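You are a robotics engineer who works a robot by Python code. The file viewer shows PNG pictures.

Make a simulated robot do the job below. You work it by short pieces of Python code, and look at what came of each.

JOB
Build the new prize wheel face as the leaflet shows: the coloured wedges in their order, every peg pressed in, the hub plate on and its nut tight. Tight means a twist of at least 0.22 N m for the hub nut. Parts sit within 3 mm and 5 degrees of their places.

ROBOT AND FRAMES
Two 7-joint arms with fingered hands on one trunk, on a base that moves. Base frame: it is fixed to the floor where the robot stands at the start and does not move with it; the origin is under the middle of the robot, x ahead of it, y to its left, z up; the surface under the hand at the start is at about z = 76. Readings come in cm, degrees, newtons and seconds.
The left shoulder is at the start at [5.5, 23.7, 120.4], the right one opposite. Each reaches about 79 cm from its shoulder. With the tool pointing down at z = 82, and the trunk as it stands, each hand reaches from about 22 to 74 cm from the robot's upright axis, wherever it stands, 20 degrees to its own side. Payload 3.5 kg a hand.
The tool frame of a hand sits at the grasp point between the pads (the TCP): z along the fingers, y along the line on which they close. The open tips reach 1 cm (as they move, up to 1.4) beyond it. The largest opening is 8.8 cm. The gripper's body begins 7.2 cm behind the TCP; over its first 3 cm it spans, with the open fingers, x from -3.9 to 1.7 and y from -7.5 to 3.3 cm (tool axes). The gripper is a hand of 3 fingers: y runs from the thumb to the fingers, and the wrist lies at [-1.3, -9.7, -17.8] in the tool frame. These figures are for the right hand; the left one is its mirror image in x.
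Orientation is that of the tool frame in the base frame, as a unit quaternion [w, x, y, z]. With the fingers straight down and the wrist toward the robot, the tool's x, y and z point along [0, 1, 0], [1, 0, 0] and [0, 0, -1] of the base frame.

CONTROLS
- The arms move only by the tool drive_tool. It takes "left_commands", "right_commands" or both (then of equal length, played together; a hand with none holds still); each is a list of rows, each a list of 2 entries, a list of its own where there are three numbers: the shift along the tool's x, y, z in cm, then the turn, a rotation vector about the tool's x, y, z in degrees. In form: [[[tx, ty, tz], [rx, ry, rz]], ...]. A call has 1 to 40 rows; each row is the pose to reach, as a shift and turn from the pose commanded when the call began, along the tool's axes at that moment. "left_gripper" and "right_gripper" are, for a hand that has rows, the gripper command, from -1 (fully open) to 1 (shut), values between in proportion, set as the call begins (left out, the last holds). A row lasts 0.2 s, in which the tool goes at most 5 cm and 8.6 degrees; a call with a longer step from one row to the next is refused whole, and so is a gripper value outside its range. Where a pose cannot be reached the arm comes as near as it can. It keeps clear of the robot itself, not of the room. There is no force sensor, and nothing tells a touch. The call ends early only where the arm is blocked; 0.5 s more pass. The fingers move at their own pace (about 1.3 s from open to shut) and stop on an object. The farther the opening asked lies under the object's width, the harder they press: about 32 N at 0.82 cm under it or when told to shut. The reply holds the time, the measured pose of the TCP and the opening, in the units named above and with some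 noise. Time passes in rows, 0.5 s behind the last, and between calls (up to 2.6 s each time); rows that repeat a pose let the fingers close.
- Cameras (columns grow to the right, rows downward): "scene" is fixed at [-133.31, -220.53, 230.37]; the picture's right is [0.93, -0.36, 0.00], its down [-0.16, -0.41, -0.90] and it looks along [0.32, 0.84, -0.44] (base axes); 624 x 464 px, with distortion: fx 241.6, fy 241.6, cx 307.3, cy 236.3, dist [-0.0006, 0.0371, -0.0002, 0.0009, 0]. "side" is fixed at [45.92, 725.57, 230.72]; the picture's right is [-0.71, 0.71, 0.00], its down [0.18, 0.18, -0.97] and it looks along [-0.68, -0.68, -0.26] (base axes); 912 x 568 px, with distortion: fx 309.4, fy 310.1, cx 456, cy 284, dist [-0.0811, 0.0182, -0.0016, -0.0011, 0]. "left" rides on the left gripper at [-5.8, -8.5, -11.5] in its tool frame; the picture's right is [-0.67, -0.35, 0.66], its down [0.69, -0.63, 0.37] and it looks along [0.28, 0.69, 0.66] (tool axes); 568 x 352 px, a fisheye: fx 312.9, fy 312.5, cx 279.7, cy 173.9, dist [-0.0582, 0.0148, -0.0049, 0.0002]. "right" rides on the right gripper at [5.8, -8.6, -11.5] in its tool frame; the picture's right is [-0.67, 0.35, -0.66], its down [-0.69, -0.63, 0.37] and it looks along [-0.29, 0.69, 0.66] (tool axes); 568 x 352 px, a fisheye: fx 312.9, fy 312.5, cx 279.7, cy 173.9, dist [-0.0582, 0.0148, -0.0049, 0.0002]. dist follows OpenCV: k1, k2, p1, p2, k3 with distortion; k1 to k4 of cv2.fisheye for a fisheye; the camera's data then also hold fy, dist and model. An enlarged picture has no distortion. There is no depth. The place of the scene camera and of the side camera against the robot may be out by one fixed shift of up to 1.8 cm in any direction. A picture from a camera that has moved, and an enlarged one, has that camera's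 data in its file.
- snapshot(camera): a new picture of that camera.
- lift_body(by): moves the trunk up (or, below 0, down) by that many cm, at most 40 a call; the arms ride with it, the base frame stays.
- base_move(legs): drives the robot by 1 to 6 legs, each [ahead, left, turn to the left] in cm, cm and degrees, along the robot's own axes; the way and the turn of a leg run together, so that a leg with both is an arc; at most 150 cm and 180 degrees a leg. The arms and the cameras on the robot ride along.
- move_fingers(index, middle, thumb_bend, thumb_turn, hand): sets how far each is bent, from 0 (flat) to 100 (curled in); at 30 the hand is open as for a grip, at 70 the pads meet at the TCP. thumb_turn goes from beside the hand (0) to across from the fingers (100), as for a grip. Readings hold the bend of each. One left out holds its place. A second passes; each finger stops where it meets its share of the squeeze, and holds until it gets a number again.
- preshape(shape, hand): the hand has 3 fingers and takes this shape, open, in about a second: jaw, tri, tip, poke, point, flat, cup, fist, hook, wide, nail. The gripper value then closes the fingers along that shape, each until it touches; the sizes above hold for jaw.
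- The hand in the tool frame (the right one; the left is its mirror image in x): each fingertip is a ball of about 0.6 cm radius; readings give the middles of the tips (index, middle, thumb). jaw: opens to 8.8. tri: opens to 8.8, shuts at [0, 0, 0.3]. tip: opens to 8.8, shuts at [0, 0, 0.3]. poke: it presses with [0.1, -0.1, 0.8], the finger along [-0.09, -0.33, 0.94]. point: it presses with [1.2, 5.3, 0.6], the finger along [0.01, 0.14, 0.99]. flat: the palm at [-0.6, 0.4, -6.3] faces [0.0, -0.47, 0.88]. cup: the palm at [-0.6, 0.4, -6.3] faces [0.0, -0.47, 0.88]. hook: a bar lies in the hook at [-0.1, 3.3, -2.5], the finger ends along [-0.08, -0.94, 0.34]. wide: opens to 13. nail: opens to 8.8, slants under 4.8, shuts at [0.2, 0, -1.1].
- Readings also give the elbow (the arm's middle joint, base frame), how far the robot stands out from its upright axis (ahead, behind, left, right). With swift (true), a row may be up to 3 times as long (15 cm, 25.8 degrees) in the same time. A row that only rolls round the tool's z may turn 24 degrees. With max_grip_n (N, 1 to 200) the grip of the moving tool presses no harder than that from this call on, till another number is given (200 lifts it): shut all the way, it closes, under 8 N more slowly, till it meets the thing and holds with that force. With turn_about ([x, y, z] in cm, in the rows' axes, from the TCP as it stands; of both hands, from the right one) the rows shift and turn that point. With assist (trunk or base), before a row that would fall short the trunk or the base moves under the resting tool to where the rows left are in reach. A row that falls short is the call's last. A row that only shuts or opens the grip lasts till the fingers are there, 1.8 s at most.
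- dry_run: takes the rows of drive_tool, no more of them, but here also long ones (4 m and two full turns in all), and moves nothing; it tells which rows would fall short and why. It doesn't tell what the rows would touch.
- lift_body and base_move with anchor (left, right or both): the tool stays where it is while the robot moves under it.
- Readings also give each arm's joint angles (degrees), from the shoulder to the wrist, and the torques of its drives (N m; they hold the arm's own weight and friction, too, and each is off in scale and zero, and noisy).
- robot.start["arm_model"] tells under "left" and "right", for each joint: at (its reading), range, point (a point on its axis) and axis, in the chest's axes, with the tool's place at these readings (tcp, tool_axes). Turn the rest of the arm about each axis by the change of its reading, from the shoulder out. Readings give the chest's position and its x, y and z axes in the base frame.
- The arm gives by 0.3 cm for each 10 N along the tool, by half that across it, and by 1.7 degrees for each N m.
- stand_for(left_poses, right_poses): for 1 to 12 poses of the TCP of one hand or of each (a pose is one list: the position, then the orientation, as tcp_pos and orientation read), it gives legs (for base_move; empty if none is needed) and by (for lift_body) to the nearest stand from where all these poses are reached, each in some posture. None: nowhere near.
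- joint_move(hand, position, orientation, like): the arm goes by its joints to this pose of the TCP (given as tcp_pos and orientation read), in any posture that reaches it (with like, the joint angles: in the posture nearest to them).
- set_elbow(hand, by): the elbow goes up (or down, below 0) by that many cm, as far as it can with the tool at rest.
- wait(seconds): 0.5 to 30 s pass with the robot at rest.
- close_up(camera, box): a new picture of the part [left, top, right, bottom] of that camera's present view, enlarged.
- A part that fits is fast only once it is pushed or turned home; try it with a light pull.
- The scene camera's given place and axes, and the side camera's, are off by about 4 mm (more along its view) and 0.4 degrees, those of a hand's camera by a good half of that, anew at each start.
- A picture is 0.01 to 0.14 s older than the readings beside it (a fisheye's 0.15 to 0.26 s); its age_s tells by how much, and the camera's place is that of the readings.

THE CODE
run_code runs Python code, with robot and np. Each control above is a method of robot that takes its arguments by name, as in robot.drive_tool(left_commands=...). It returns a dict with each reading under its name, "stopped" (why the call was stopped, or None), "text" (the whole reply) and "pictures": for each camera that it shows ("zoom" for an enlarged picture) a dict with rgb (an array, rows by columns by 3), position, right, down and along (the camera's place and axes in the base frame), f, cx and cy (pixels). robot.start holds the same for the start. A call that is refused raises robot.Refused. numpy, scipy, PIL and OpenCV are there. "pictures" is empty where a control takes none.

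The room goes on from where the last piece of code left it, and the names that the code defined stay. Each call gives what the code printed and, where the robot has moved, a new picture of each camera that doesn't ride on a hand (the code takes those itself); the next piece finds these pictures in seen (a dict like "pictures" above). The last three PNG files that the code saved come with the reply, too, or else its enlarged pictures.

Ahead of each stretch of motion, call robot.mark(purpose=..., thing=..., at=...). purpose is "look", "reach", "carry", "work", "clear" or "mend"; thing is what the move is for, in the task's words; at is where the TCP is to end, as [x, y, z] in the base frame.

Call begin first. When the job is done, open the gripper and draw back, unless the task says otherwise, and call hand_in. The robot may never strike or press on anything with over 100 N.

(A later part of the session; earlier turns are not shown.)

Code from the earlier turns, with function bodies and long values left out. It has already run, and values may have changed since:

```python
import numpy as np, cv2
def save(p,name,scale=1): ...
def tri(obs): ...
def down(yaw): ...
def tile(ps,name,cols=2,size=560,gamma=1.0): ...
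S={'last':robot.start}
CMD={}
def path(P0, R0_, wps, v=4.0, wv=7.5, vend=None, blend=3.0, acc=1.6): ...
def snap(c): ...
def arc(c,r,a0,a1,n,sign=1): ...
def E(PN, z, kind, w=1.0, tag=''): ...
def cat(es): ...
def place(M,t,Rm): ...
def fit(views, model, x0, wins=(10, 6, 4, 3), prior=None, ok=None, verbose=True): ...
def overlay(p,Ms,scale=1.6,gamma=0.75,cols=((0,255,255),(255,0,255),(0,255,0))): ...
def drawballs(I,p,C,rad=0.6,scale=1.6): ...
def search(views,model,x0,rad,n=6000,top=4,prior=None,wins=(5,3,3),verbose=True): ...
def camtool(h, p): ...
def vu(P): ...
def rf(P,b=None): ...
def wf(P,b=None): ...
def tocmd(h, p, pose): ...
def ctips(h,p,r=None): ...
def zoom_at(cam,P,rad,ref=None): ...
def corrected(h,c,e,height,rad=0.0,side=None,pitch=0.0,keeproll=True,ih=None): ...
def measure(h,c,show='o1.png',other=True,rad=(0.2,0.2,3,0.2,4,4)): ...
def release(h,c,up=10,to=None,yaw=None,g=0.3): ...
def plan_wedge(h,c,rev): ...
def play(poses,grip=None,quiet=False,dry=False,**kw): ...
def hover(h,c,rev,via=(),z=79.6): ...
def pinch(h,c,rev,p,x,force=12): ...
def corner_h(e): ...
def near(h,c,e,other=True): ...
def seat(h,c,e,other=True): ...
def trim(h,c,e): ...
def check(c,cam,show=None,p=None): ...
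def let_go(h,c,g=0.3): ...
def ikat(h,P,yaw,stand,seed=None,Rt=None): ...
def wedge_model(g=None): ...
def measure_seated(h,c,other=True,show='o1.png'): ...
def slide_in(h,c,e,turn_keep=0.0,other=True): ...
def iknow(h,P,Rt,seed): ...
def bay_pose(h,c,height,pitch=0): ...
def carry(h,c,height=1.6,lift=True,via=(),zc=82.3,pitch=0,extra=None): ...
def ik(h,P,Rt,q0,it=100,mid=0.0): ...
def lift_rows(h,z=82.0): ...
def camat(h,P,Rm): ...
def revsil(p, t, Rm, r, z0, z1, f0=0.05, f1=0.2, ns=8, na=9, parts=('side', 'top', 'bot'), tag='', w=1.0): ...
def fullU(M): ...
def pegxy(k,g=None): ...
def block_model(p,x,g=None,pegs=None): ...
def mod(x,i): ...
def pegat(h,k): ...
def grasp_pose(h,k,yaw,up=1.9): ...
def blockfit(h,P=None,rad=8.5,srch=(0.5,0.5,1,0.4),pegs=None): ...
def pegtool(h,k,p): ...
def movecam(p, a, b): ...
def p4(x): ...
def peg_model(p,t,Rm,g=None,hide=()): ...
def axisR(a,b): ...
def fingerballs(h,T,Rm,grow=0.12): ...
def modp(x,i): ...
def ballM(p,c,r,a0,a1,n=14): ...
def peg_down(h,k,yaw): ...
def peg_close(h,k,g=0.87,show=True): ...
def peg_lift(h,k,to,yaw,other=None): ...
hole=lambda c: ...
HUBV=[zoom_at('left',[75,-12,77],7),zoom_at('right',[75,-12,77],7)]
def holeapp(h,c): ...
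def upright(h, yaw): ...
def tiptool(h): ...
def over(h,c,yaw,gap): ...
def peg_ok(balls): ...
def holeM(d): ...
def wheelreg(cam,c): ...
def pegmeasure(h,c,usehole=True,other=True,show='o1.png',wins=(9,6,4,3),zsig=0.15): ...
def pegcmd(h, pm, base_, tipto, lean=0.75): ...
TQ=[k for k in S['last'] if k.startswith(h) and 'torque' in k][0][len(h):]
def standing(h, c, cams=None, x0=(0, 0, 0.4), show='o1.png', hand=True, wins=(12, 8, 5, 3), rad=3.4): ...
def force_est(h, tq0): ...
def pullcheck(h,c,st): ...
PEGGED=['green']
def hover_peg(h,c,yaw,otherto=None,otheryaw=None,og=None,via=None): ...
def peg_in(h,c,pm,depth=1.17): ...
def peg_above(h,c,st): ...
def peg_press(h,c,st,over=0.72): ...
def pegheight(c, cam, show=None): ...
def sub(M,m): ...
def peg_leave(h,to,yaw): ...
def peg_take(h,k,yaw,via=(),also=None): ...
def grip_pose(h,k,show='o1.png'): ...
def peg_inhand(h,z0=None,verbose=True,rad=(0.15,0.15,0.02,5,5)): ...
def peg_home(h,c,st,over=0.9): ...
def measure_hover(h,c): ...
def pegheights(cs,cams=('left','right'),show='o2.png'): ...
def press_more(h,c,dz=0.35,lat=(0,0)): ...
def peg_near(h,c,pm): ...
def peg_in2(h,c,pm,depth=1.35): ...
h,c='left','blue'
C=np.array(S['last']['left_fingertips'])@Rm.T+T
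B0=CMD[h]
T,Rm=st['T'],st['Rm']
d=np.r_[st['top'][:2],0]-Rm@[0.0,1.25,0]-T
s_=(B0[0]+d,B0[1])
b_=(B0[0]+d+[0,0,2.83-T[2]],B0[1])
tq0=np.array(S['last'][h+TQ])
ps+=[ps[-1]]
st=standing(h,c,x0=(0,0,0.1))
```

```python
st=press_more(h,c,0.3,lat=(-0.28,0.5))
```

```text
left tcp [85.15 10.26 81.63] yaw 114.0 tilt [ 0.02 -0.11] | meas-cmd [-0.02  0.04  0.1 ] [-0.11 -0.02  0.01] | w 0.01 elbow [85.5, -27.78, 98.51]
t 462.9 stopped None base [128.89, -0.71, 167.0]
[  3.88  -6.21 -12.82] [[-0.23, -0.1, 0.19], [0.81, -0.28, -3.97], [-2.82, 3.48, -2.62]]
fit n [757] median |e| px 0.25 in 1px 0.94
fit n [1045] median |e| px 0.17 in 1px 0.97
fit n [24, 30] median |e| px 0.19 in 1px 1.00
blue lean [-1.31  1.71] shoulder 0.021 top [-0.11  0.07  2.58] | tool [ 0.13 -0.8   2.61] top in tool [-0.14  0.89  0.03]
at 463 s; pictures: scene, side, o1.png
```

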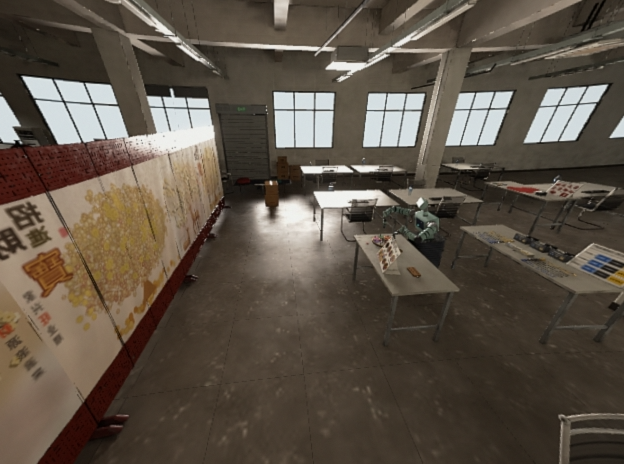

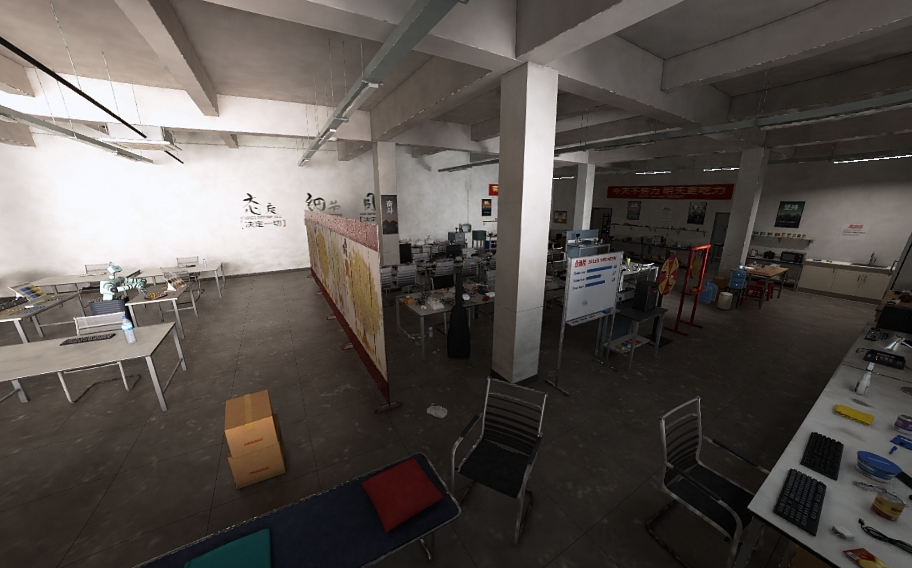

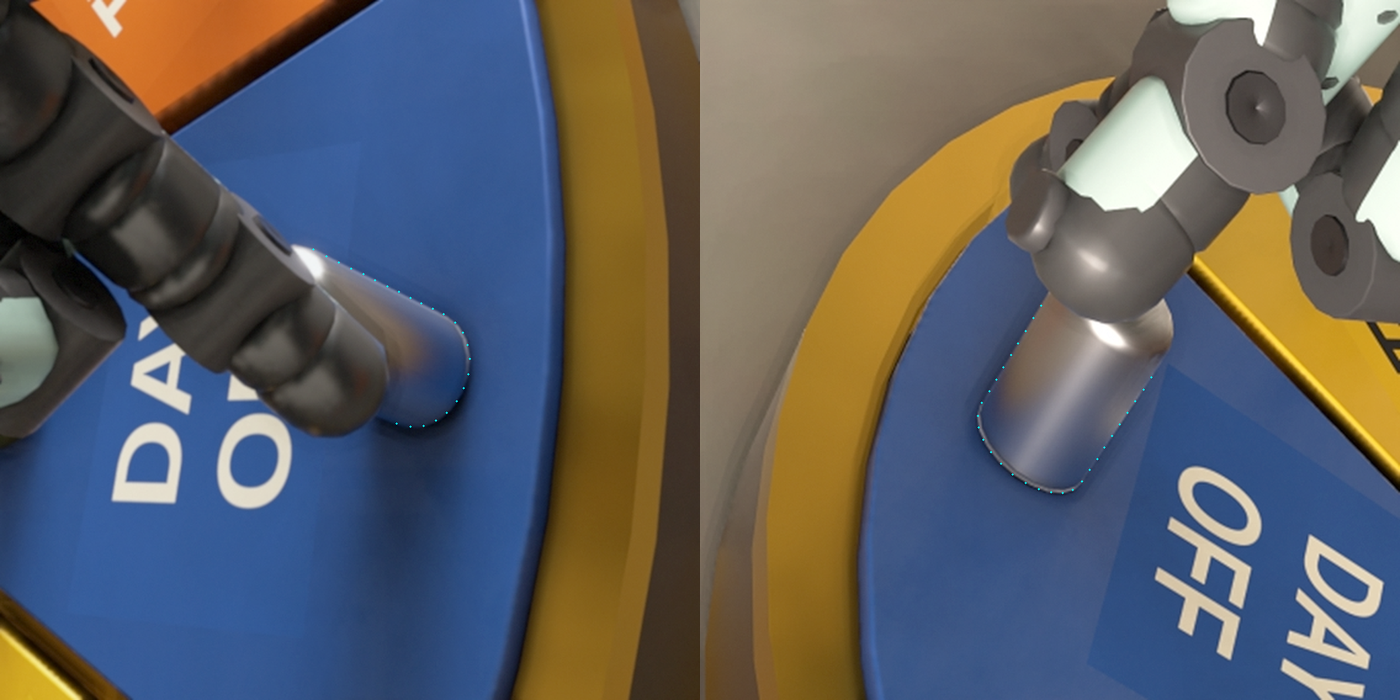

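```python
P,Rm=CMD['left']; LO=wf([49,20,88])
robot.mark(purpose='clear',thing='peg',at=[float(a) for a in LO])
ps=path(P,Rm,[(P+Rm@[0,-0.4,0]+[0,0,0.8],None),(P+Rm@[0,-0.5,0]+[0,0,6],None),(LO,down(166-45))],v=2.6,acc=1.0,blend=1.0); ps+=[ps[-1]]
play({'left':ps}); PEGGED.append('blue')
S['last']=robot.preshape(shape='jaw',hand='left'); print(S['last']['left_fingertips'],S['last']['left_bend'],S['last']['left_grip_width'])
pegheights(['blue','yellow','red','white','purple','pink','green','orange'])
```

```text
left tcp [76.51 -8.97 88.18] yaw 120.9 tilt [-0.33 -0.09] | meas-cmd [-0.14  0.2   0.18] [-0.09  0.33 -0.15] | w 0.01 elbow [93.26, -43.95, 107.19]
t 466.2 stopped None base [128.88, -0.7, 167.0]
[[0.06, 4.67, 0.27], [1.02, 4.63, 0.43], [-2.5, 3.79, -2.87]] [33.0, 32.0, 0.0, 0.0] 3.57
fit n [1116] median |e| px 0.22 in 1px 0.96
fit n [1091] median |e| px 0.14 in 1px 0.97
blue left 0.059
blue right 0.053
yellow left -0.053
red left 0.007
red right 0.048
white left -0.054
white right 0.054
purple left -0.020
purple right -0.066
pink left -0.018
pink right hidden
green right 0.050
orange right -0.001
at 501 s; pictures: scene, side, o2.png
```

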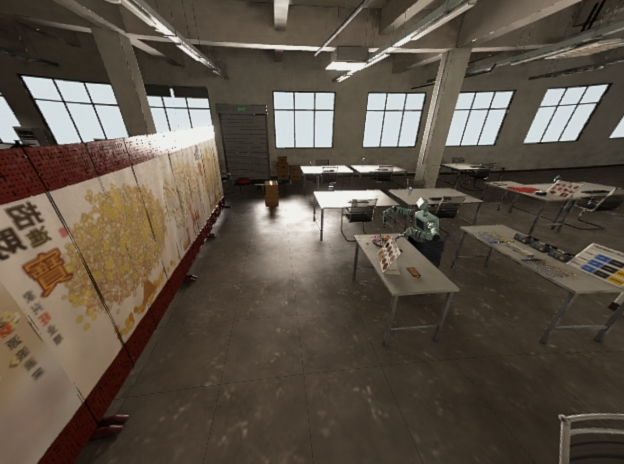

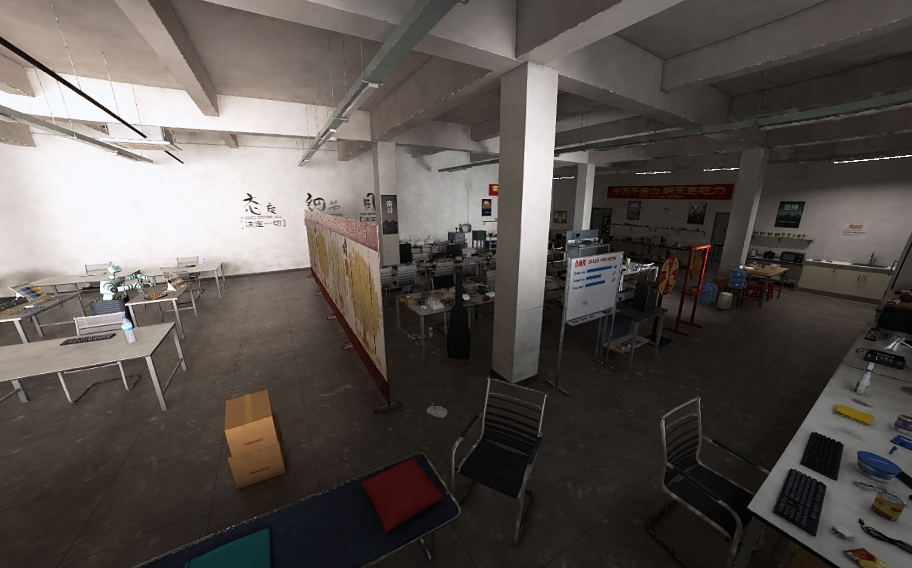

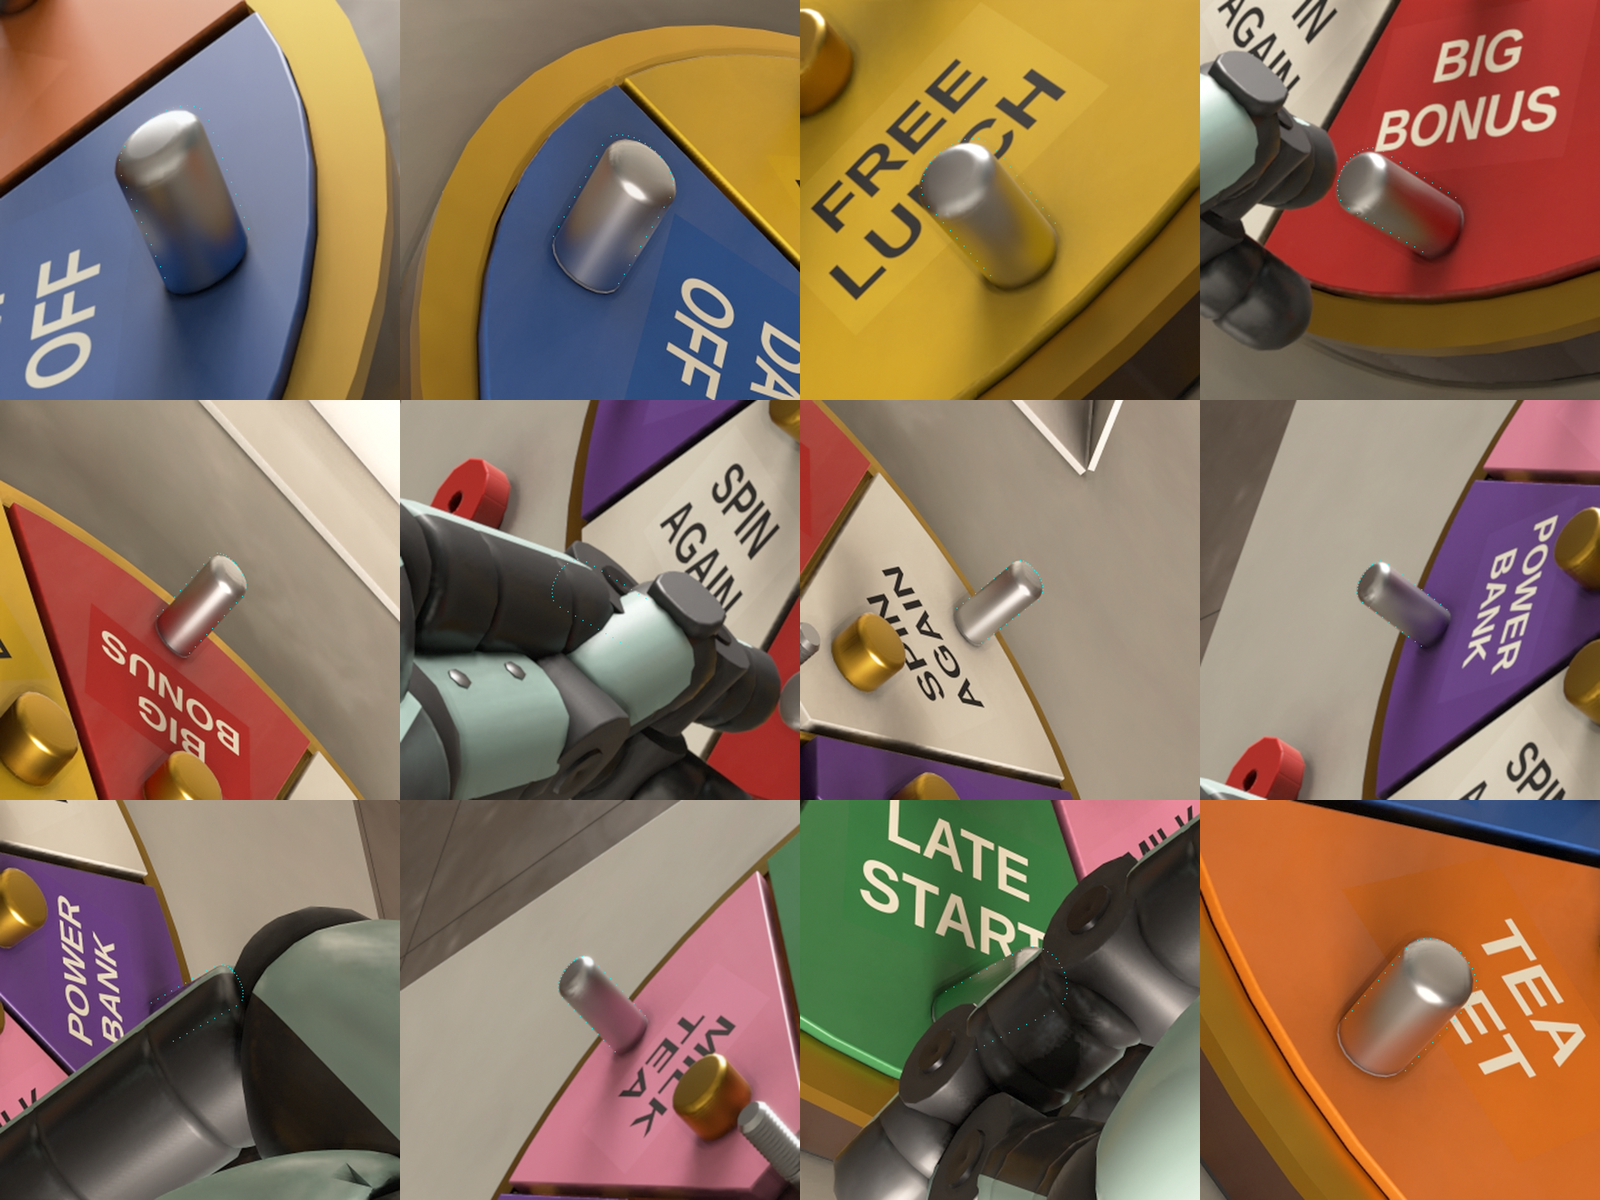

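```python
print(S['last']['text'])
a=snap('left'); b=zoom_at('right',CMD['left'][0]+[0,0,3],11); s=zoom_at('scene',CMD['left'][0]+[0,0,5],25)
tile([a,b,s,zoom_at('left',CMD['left'][0]+CMD['left'][1]@[-1,2,-4],6)],'o1.png',size=800,gamma=0.8)
```

```text
time_s: 467.1
left_tcp_pos: [76.52, -8.95, 88.18]
left_orientation: [-0.003, -0.266, 0.964, -0.001]
left_grip_width: 3.57
left_shape: jaw
left_bend: [33.0, 32.0, 0.0, 0.0]
left_fingertips: [[0.06, 4.67, 0.27], [1.02, 4.63, 0.43], [-2.5, 3.79, -2.87]]
left_joint angles: [65.8, 82.3, -50.4, 123.2, 97.1, -60.6, 30.1]
left_joint torques: [9.26, 6.66, 5.43, -0.79, 0.0, 0.26, -0.19]
left_elbow: [93.26, -43.95, 107.19]
right_tcp_pos: [84.41, 33.33, 88.13]
right_orientation: [0.001, 0.933, -0.359, -0.002]
right_grip_width: 0.01
right_shape: jaw
right_bend: [72.0, 72.0, 76.0, 100.0]
right_fingertips: [[0.55, -0.18, 0.12], [-1.03, -0.05, 0.16], [-0.09, 0.27, -0.21]]
right_joint angles: [62.3, 80.0, -45.4, 110.6, 117.5, -64.7, -2.8]
right_joint torques: [10.09, 7.35, 5.77, 0.38, 0.04, 0.25, -0.14]
right_elbow: [116.53, 53.43, 105.93]
trunk travel left (down, up): [-15.4, 30.1]
robot x, y, heading: [128.88, -0.7, 167.0]
stands out: [54.7, 26.3, 56.7, 56.7]
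chest position: [124.66, 0.41, 107.15]
chest axes: [[-0.9447, 0.2235, -0.24], [-0.2302, -0.9731, 0.0001], [-0.2335, 0.0553, 0.9708]]
at 506 s; pictures: o1.png
```

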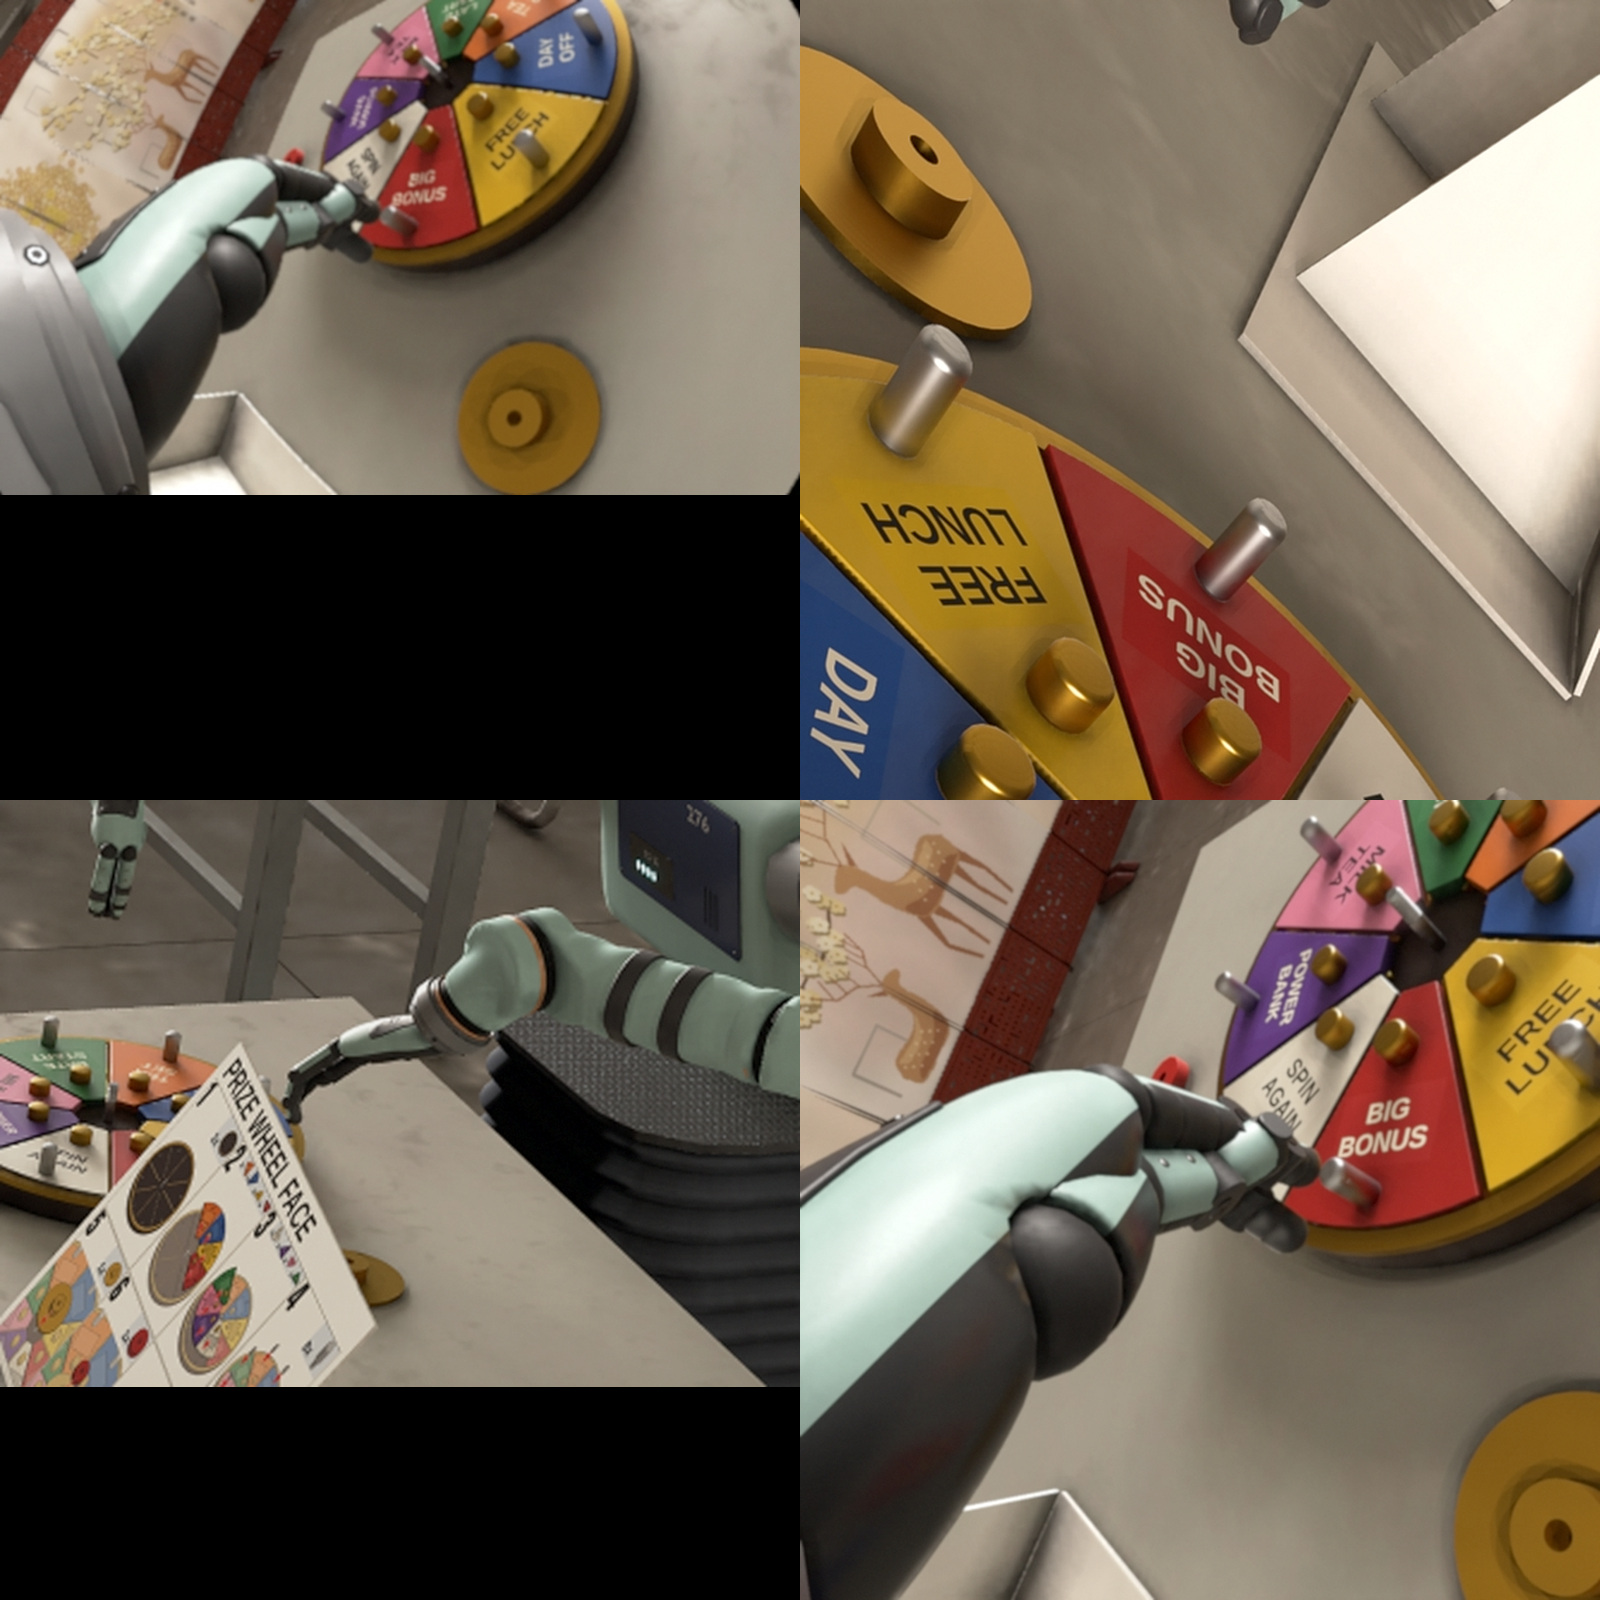

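```python
robot.mark(purpose='mend',thing='hub plate',at=[float(a) for a in CMD['left'][0]])
S['last']=robot.preshape(shape='flat',hand='left'); print(S['last']['left_fingertips'],S['last']['left_bend'],S['last']['time_s'])
a=snap('left'); save(a,'o1.png',1.6)
```

```text
[[-0.86, 7.66, -1.59], [0.92, 8.69, -1.41], [-3.18, 4.64, -3.53]] [3.0, 2.0, 33.0, 11.0] 508.0
at 508 s; pictures: scene, side, o1.png
```

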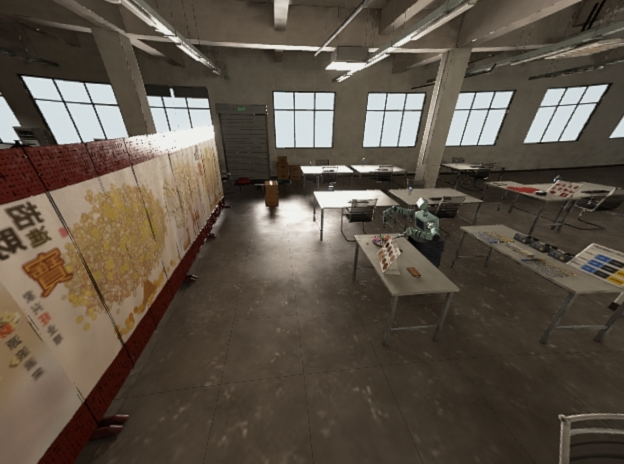

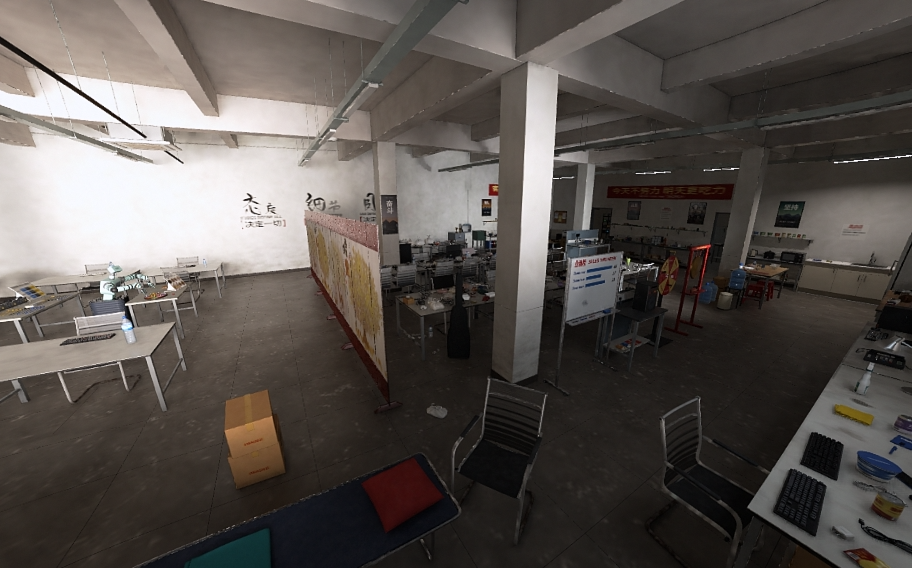

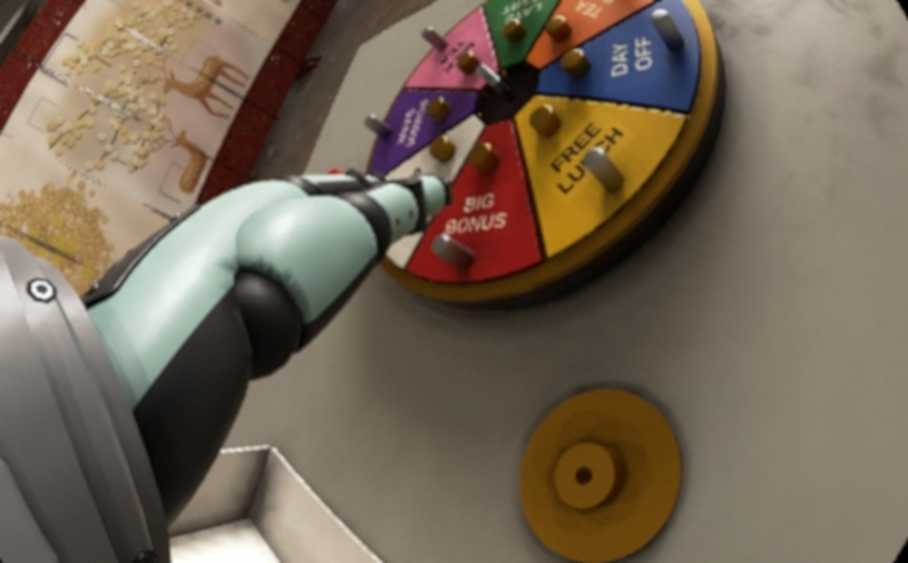

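```python
S['last']=robot.move_fingers(thumb_turn=100,thumb_bend=30,hand='left'); print(S['last']['left_fingertips'],S['last']['left_bend'],S['last']['time_s'])
if S['last']['left_bend'][3]>60:
    S['last']=robot.preshape(shape='jaw',hand='left'); print(S['last']['left_fingertips'],S['last']['left_bend'],S['last']['time_s'])
a=snap('left'); save(a,'o1.png',1.6)
```

```text
[[-0.94, 7.85, -1.66], [0.94, 8.9, -1.57], [-6.02, -3.12, -1.47]] [2.0, 0.0, 32.0, 45.0] 509.3
at 509 s; pictures: scene, side, o1.png
```

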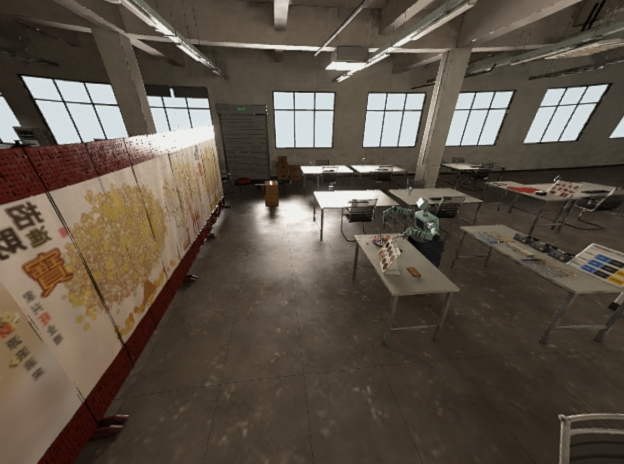

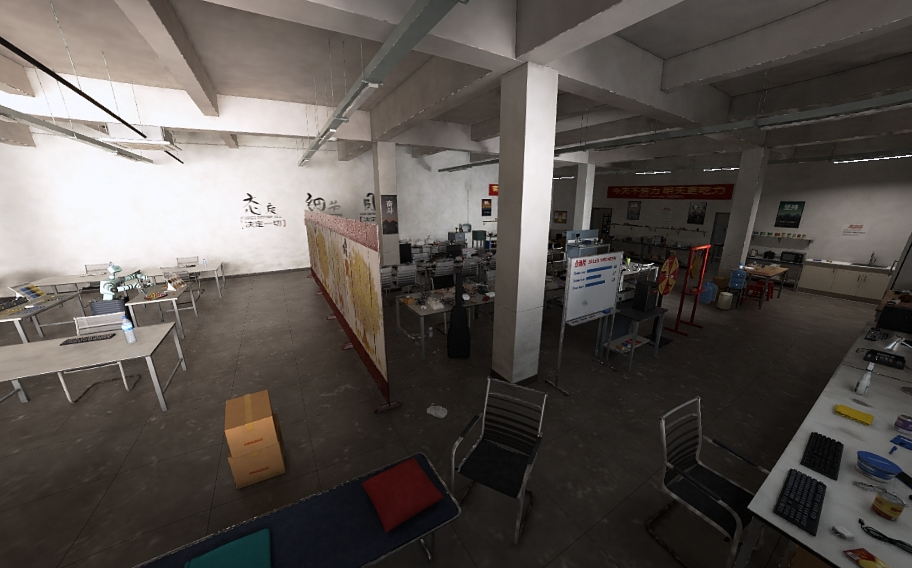

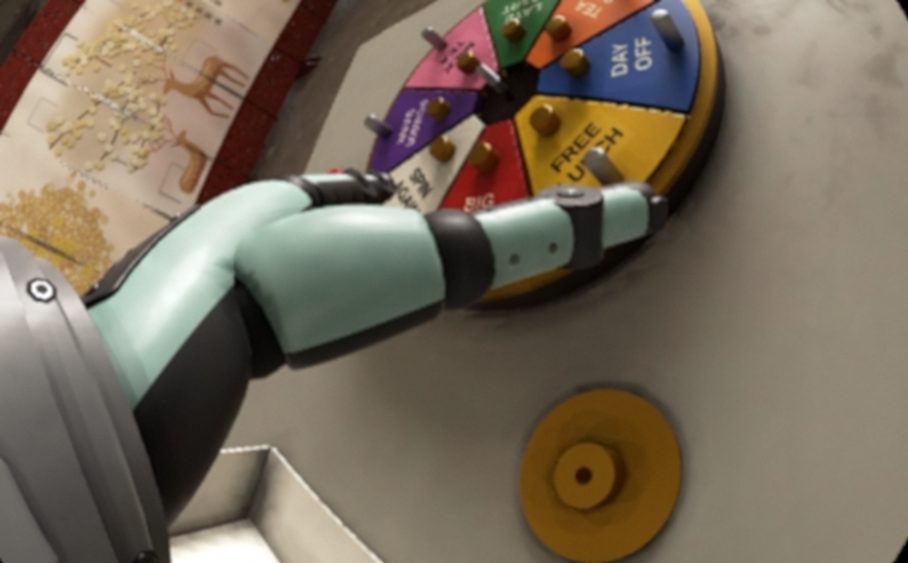

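```python
S['last']=robot.preshape(shape='jaw',hand='left'); print(S['last']['left_fingertips'],S['last']['left_bend'],S['last']['time_s'])
HG=dict(R=4.6,t=0.3,rb=1.7,hb=1.3,rh=0.47)
def hub_model(g=None):
    # z=0 is the plate's underside
    g=g or HG; zt=g['t']+g['hb']
    return cat([E(arc((0,0),g['R'],0,360,64),g['t'],'top',1,'out'),E(arc((0,0),g['R'],0,360,64),0,'foot',0.6,'foot'),E(arc((0,0),g['rb'],0,360,36),zt,'top',1,'boss'),E(arc((0,0),g['rb'],0,360,36),g['t'],'foot',0.5,'bfoot'),E(arc((0,0),g['rh'],0,360,20,-1),zt,'top',1,'hole')])
HV3=HUBV+[zoom_at('left',[75,-12,77],7)]
X,res=tri([(HUBV[0],np.array([305,375])*568/800),(HUBV[1],np.array([513,398])*568/800)]); print(X,res)
xs=[search([v],lambda x,k:place(hub_model(),x,np.eye(3)),X-[0,0,1.6],[0.5,0.5,0.4]) for v in HV3]; print(xs)
keys=['R','t','rb','hb','rh']
def modh(x,i): g=dict(zip(keys,x[9:])); return place(hub_model(g),x[3*i:3*i+3],np.eye(3))
x=fit(HV3,modh,np.r_[xs[0],xs[1],xs[2],[HG[k] for k in keys]],wins=(7,5,4,3,2.5),prior=lambda x:[(x[2]-76.18)/0.05,(x[5]-76.0)/0.05,(x[8]-76.18)/0.05]); print(x[:9],dict(zip(keys,x[9:].round(3))))
tile([overlay(HV3[i],modh(x,i)) for i in range(3)],'o1.png',cols=3,size=620)
```

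```text
[[-0.43, 5.05, 0.21], [0.91, 5.19, 0.33], [-0.4, -5.03, 0.12]] [30.0, 29.0, 28.0, 95.0] 510.2
[ 75.26 -11.76  77.99] [0.14, 0.14]
score 138 of 142; fit n [156] median |e| px 0.51 in 1px 0.65
score 139 of 146; fit n [157] median |e| px 0.30 in 1px 0.80
score 89 of 142; fit n [121] median |e| px 0.30 in 1px 0.73
[array([ 75.33, -11.41,  75.69]), array([ 74.77, -12.63,  75.52]), array([ 75.2 , -11.61,  75.86])]
fit n [154, 162, 117] median |e| px 0.11 in 1px 0.95
[ 75.35 -11.5   76.14  74.82 -12.48  75.96  75.26 -11.62  76.26] {'R': np.float64(4.579), 't': np.float64(0.011), 'rb': np.float64(1.625), 'hb': np.float64(1.323), 'rh': np.float64(0.446)}
at 510 s; pictures: scene, side, o1.png
```

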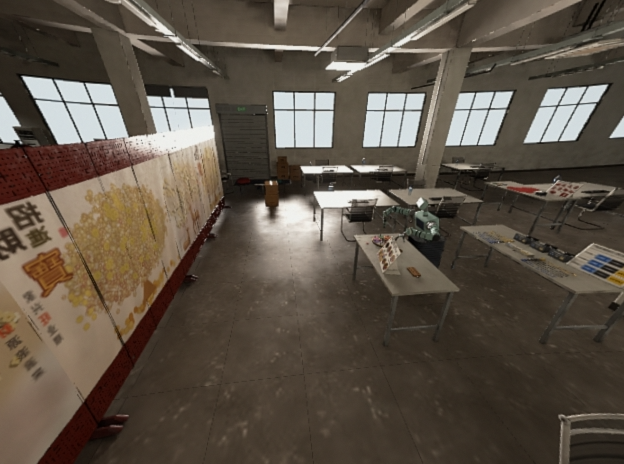

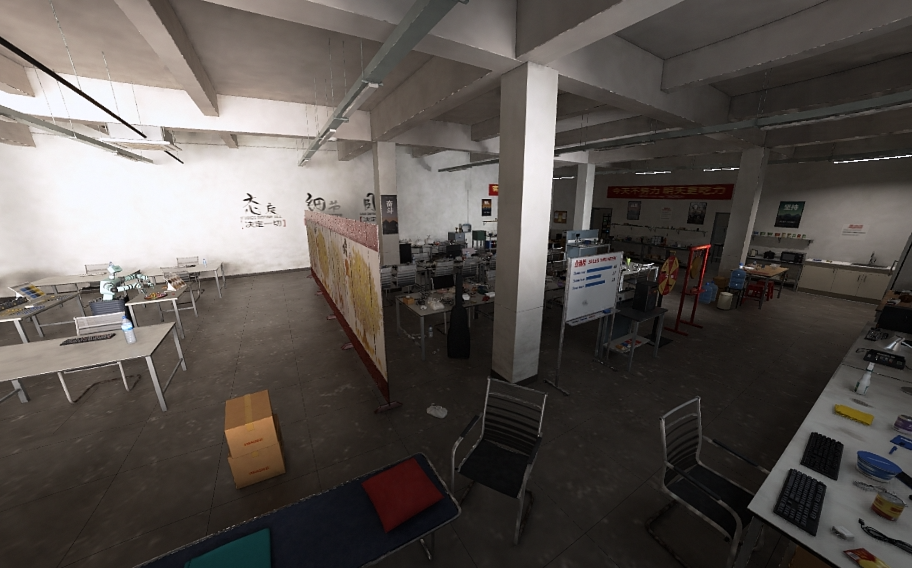

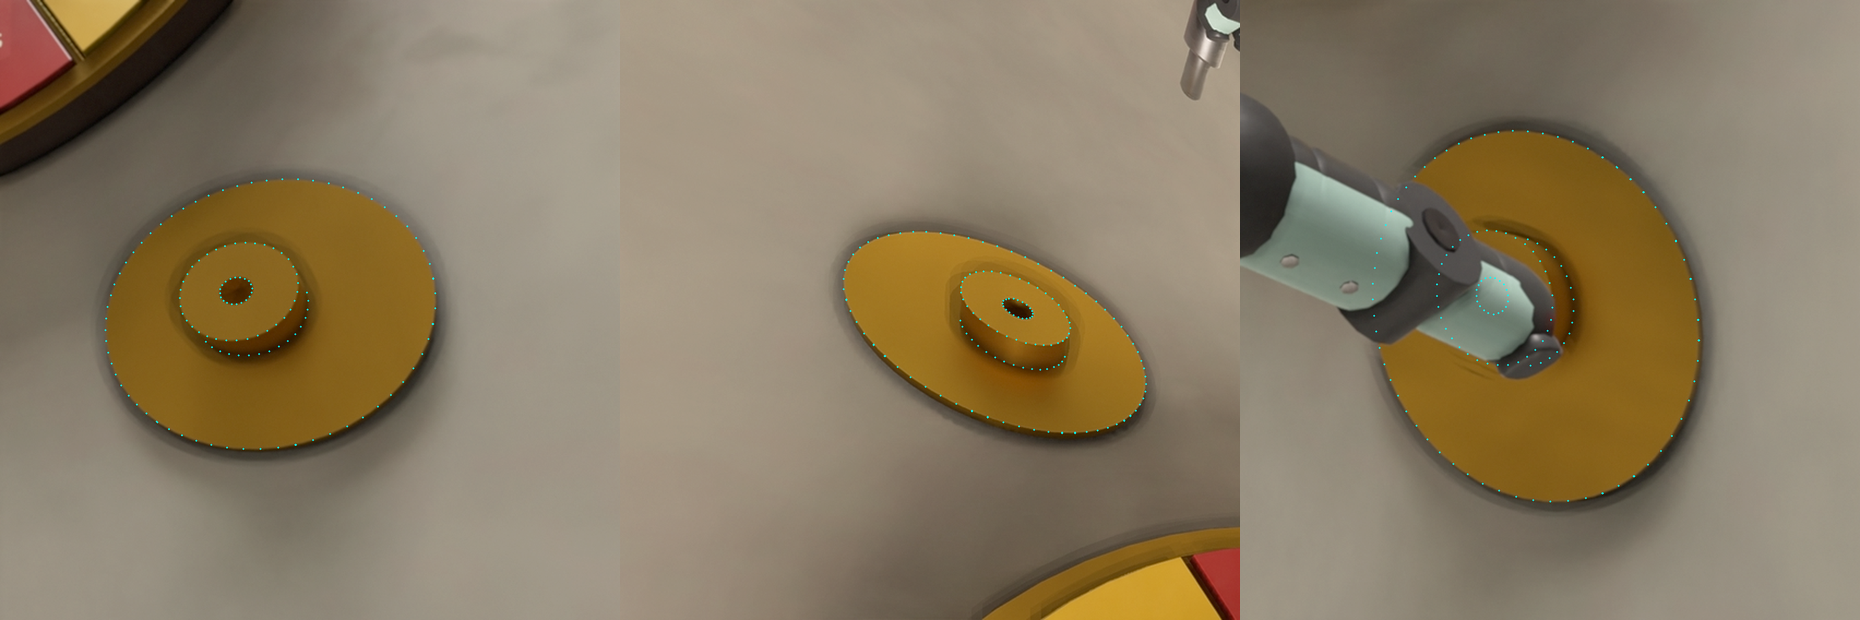

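```python
HG.update(R=4.52,t=0.3,rb=1.6,hb=1.3,rh=0.44)
for c_ in('red','yellow','blue'):
    st=standing('right',c_,x0=(0,0,0.0),hand=False,rad=2.6,show='o1.png' if c_=='blue' else None)
```

```text
fit n [950] median |e| px 0.17 in 1px 0.98
fit n [1085] median |e| px 0.18 in 1px 0.96
fit n [46, 38] median |e| px 0.36 in 1px 0.92
red lean [-0.63 -0.21] shoulder 0.026 top [-0.08 -0.01  2.59] | tool [16.07 32.01  9.38] top in tool [ 9.5  34.54  6.94]
fit n [1015] median |e| px 0.17 in 1px 0.98
fit n [1130] median |e| px 0.22 in 1px 0.95
fit n [43, 46] median |e| px 0.46 in 1px 0.80
yellow lean [-0.04 -1.58] shoulder -0.017 top [-0.05 -0.1   2.54] | tool [ 5.84 30.56  9.38] top in tool [16.2  26.66  6.92]
fit n [1078] median |e| px 0.16 in 1px 0.97
fit n [1111] median |e| px 0.20 in 1px 0.96
fit n [46, 46] median |e| px 0.35 in 1px 0.91
blue lean [-1.02  0.91] shoulder 0.026 top [-0.08  0.02  2.58] | tool [-0.36 22.3   9.36] top in tool [15.17 16.3   6.82]
at 510 s; pictures: o1.png
```

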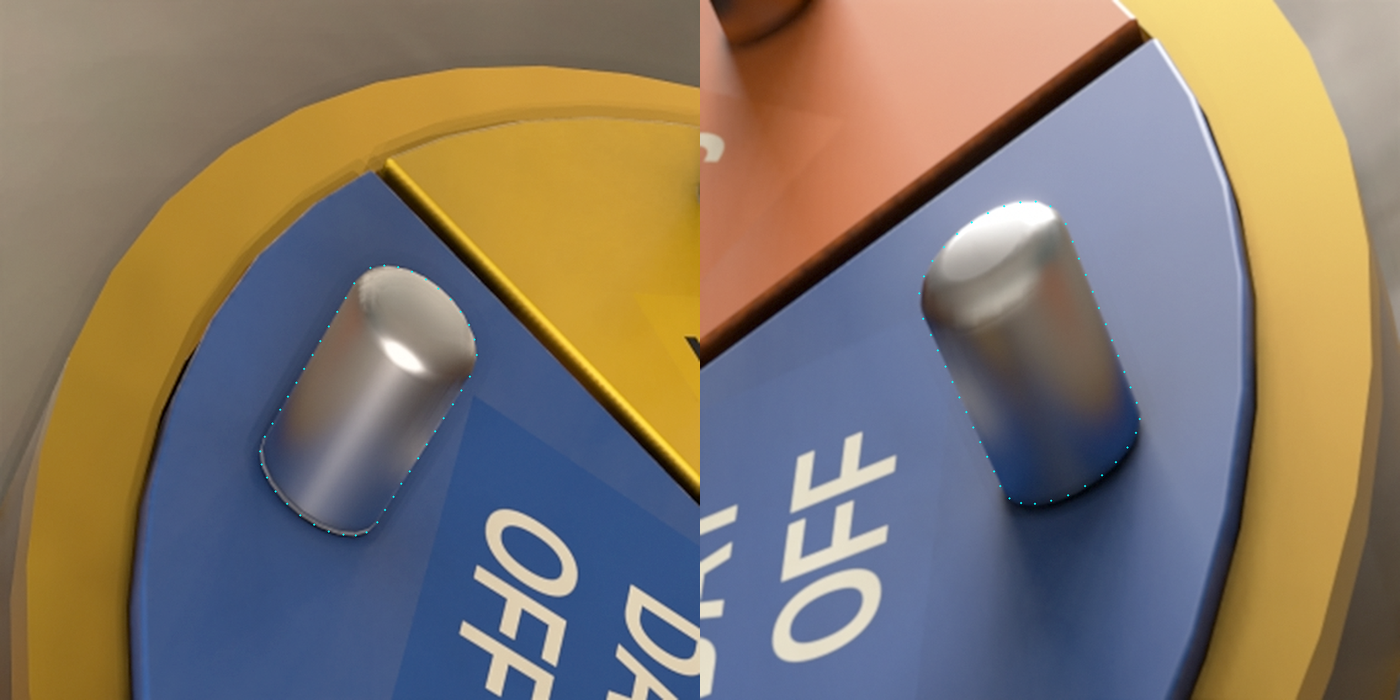

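```python
def hubfit(cam,x0,rad=6.5,srch=(0.5,0.5,0.4),tilt=False,balls=()):
    p=zoom_at(cam,np.asarray(x0[:3])+[0,0,0.8],rad); M=hub_model(); M=sub(M,M['tag']!='foot')
    def ok(p,Mp):
        o=np.asarray(p['position']); V=Mp['P']-o; L=np.linalg.norm(V,axis=1); V=V/L[:,None]; keep=np.ones(len(L),bool)
        for c,r in balls:
            s=V@(c-o); keep&=~((np.linalg.norm(o+V*s[:,None]-c,axis=1)<r)&(s<L+0.5))
        return keep
    x=search([p],lambda x,k:place(M,x,np.eye(3)),x0[:3],srch,verbose=False)
    if tilt: x=fit([p],lambda x,k:place(M,x[:3],axisR(x[3],x[4])),np.r_[x,0,0],wins=(6,4,3,2.5),ok=ok)
    else: x=fit([p],lambda x,k:place(M,x,np.eye(3)),x,wins=(3,2.5),ok=ok)
    return x,p
xh,p=hubfit('left',[75.26,-11.62,75.95]); print(xh,rf(xh))
yaw=166-45; Rg=down(yaw); HO=np.array([0.15,-0.05,0]); Pg=xh+[0,0,0.3+1.17]-Rg@HO; Pc,_=tocmd('left',p,(Pg,Rg)); print(Pg,Pc)
robot.mark(purpose='reach',thing='hub plate',at=[float(a) for a in Pc])
ps=path(*CMD['left'],[(Pc+[0,0,5],Rg),(Pc+[0,0,0.6],Rg)],v=2.2,acc=0.8,vend=0.4,blend=1.5); ps+=[ps[-1]]*2
play({'left':ps},{'left':-0.05}); print(S['last']['left_fingertips'])
xh,p=hubfit('left',xh); T,Rm=camtool('left',p); print(xh,'plate top in tool',Rm.T@(xh+[0,0,0.3]-T))
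b=zoom_at('right',xh+[0,0,1.5],5)
tile([drawballs(overlay(p,place(hub_model(),xh,np.eye(3))),p,ctips('left',p)),b],'o1.png',size=900)
```

```text
fit n [93] median |e| px 0.17 in 1px 0.85
[ 75.4  -11.64  76.29] [49.65 22.69 76.29]
[ 75.5  -11.52  77.76] [ 75.54 -11.89  77.55]
left tcp [ 75.38 -11.67  78.08] yaw 120.9 tilt [0. 0.] | meas-cmd [-0.16  0.22 -0.07] [ 0.    0.   -0.15] | w 4.51 elbow [94.55, -44.52, 102.85]
t 512.1 stopped None base [128.88, -0.7, 167.0]
[[-0.48, 2.79, 0.27], [0.86, 2.9, 0.25], [-0.07, -3.03, 0.17]]
fit n [101] median |e| px 0.17 in 1px 0.90
[ 75.5  -11.7   76.17] plate top in tool [ 0.13 -0.09  1.65]
at 512 s; pictures: scene, side, o1.png
```

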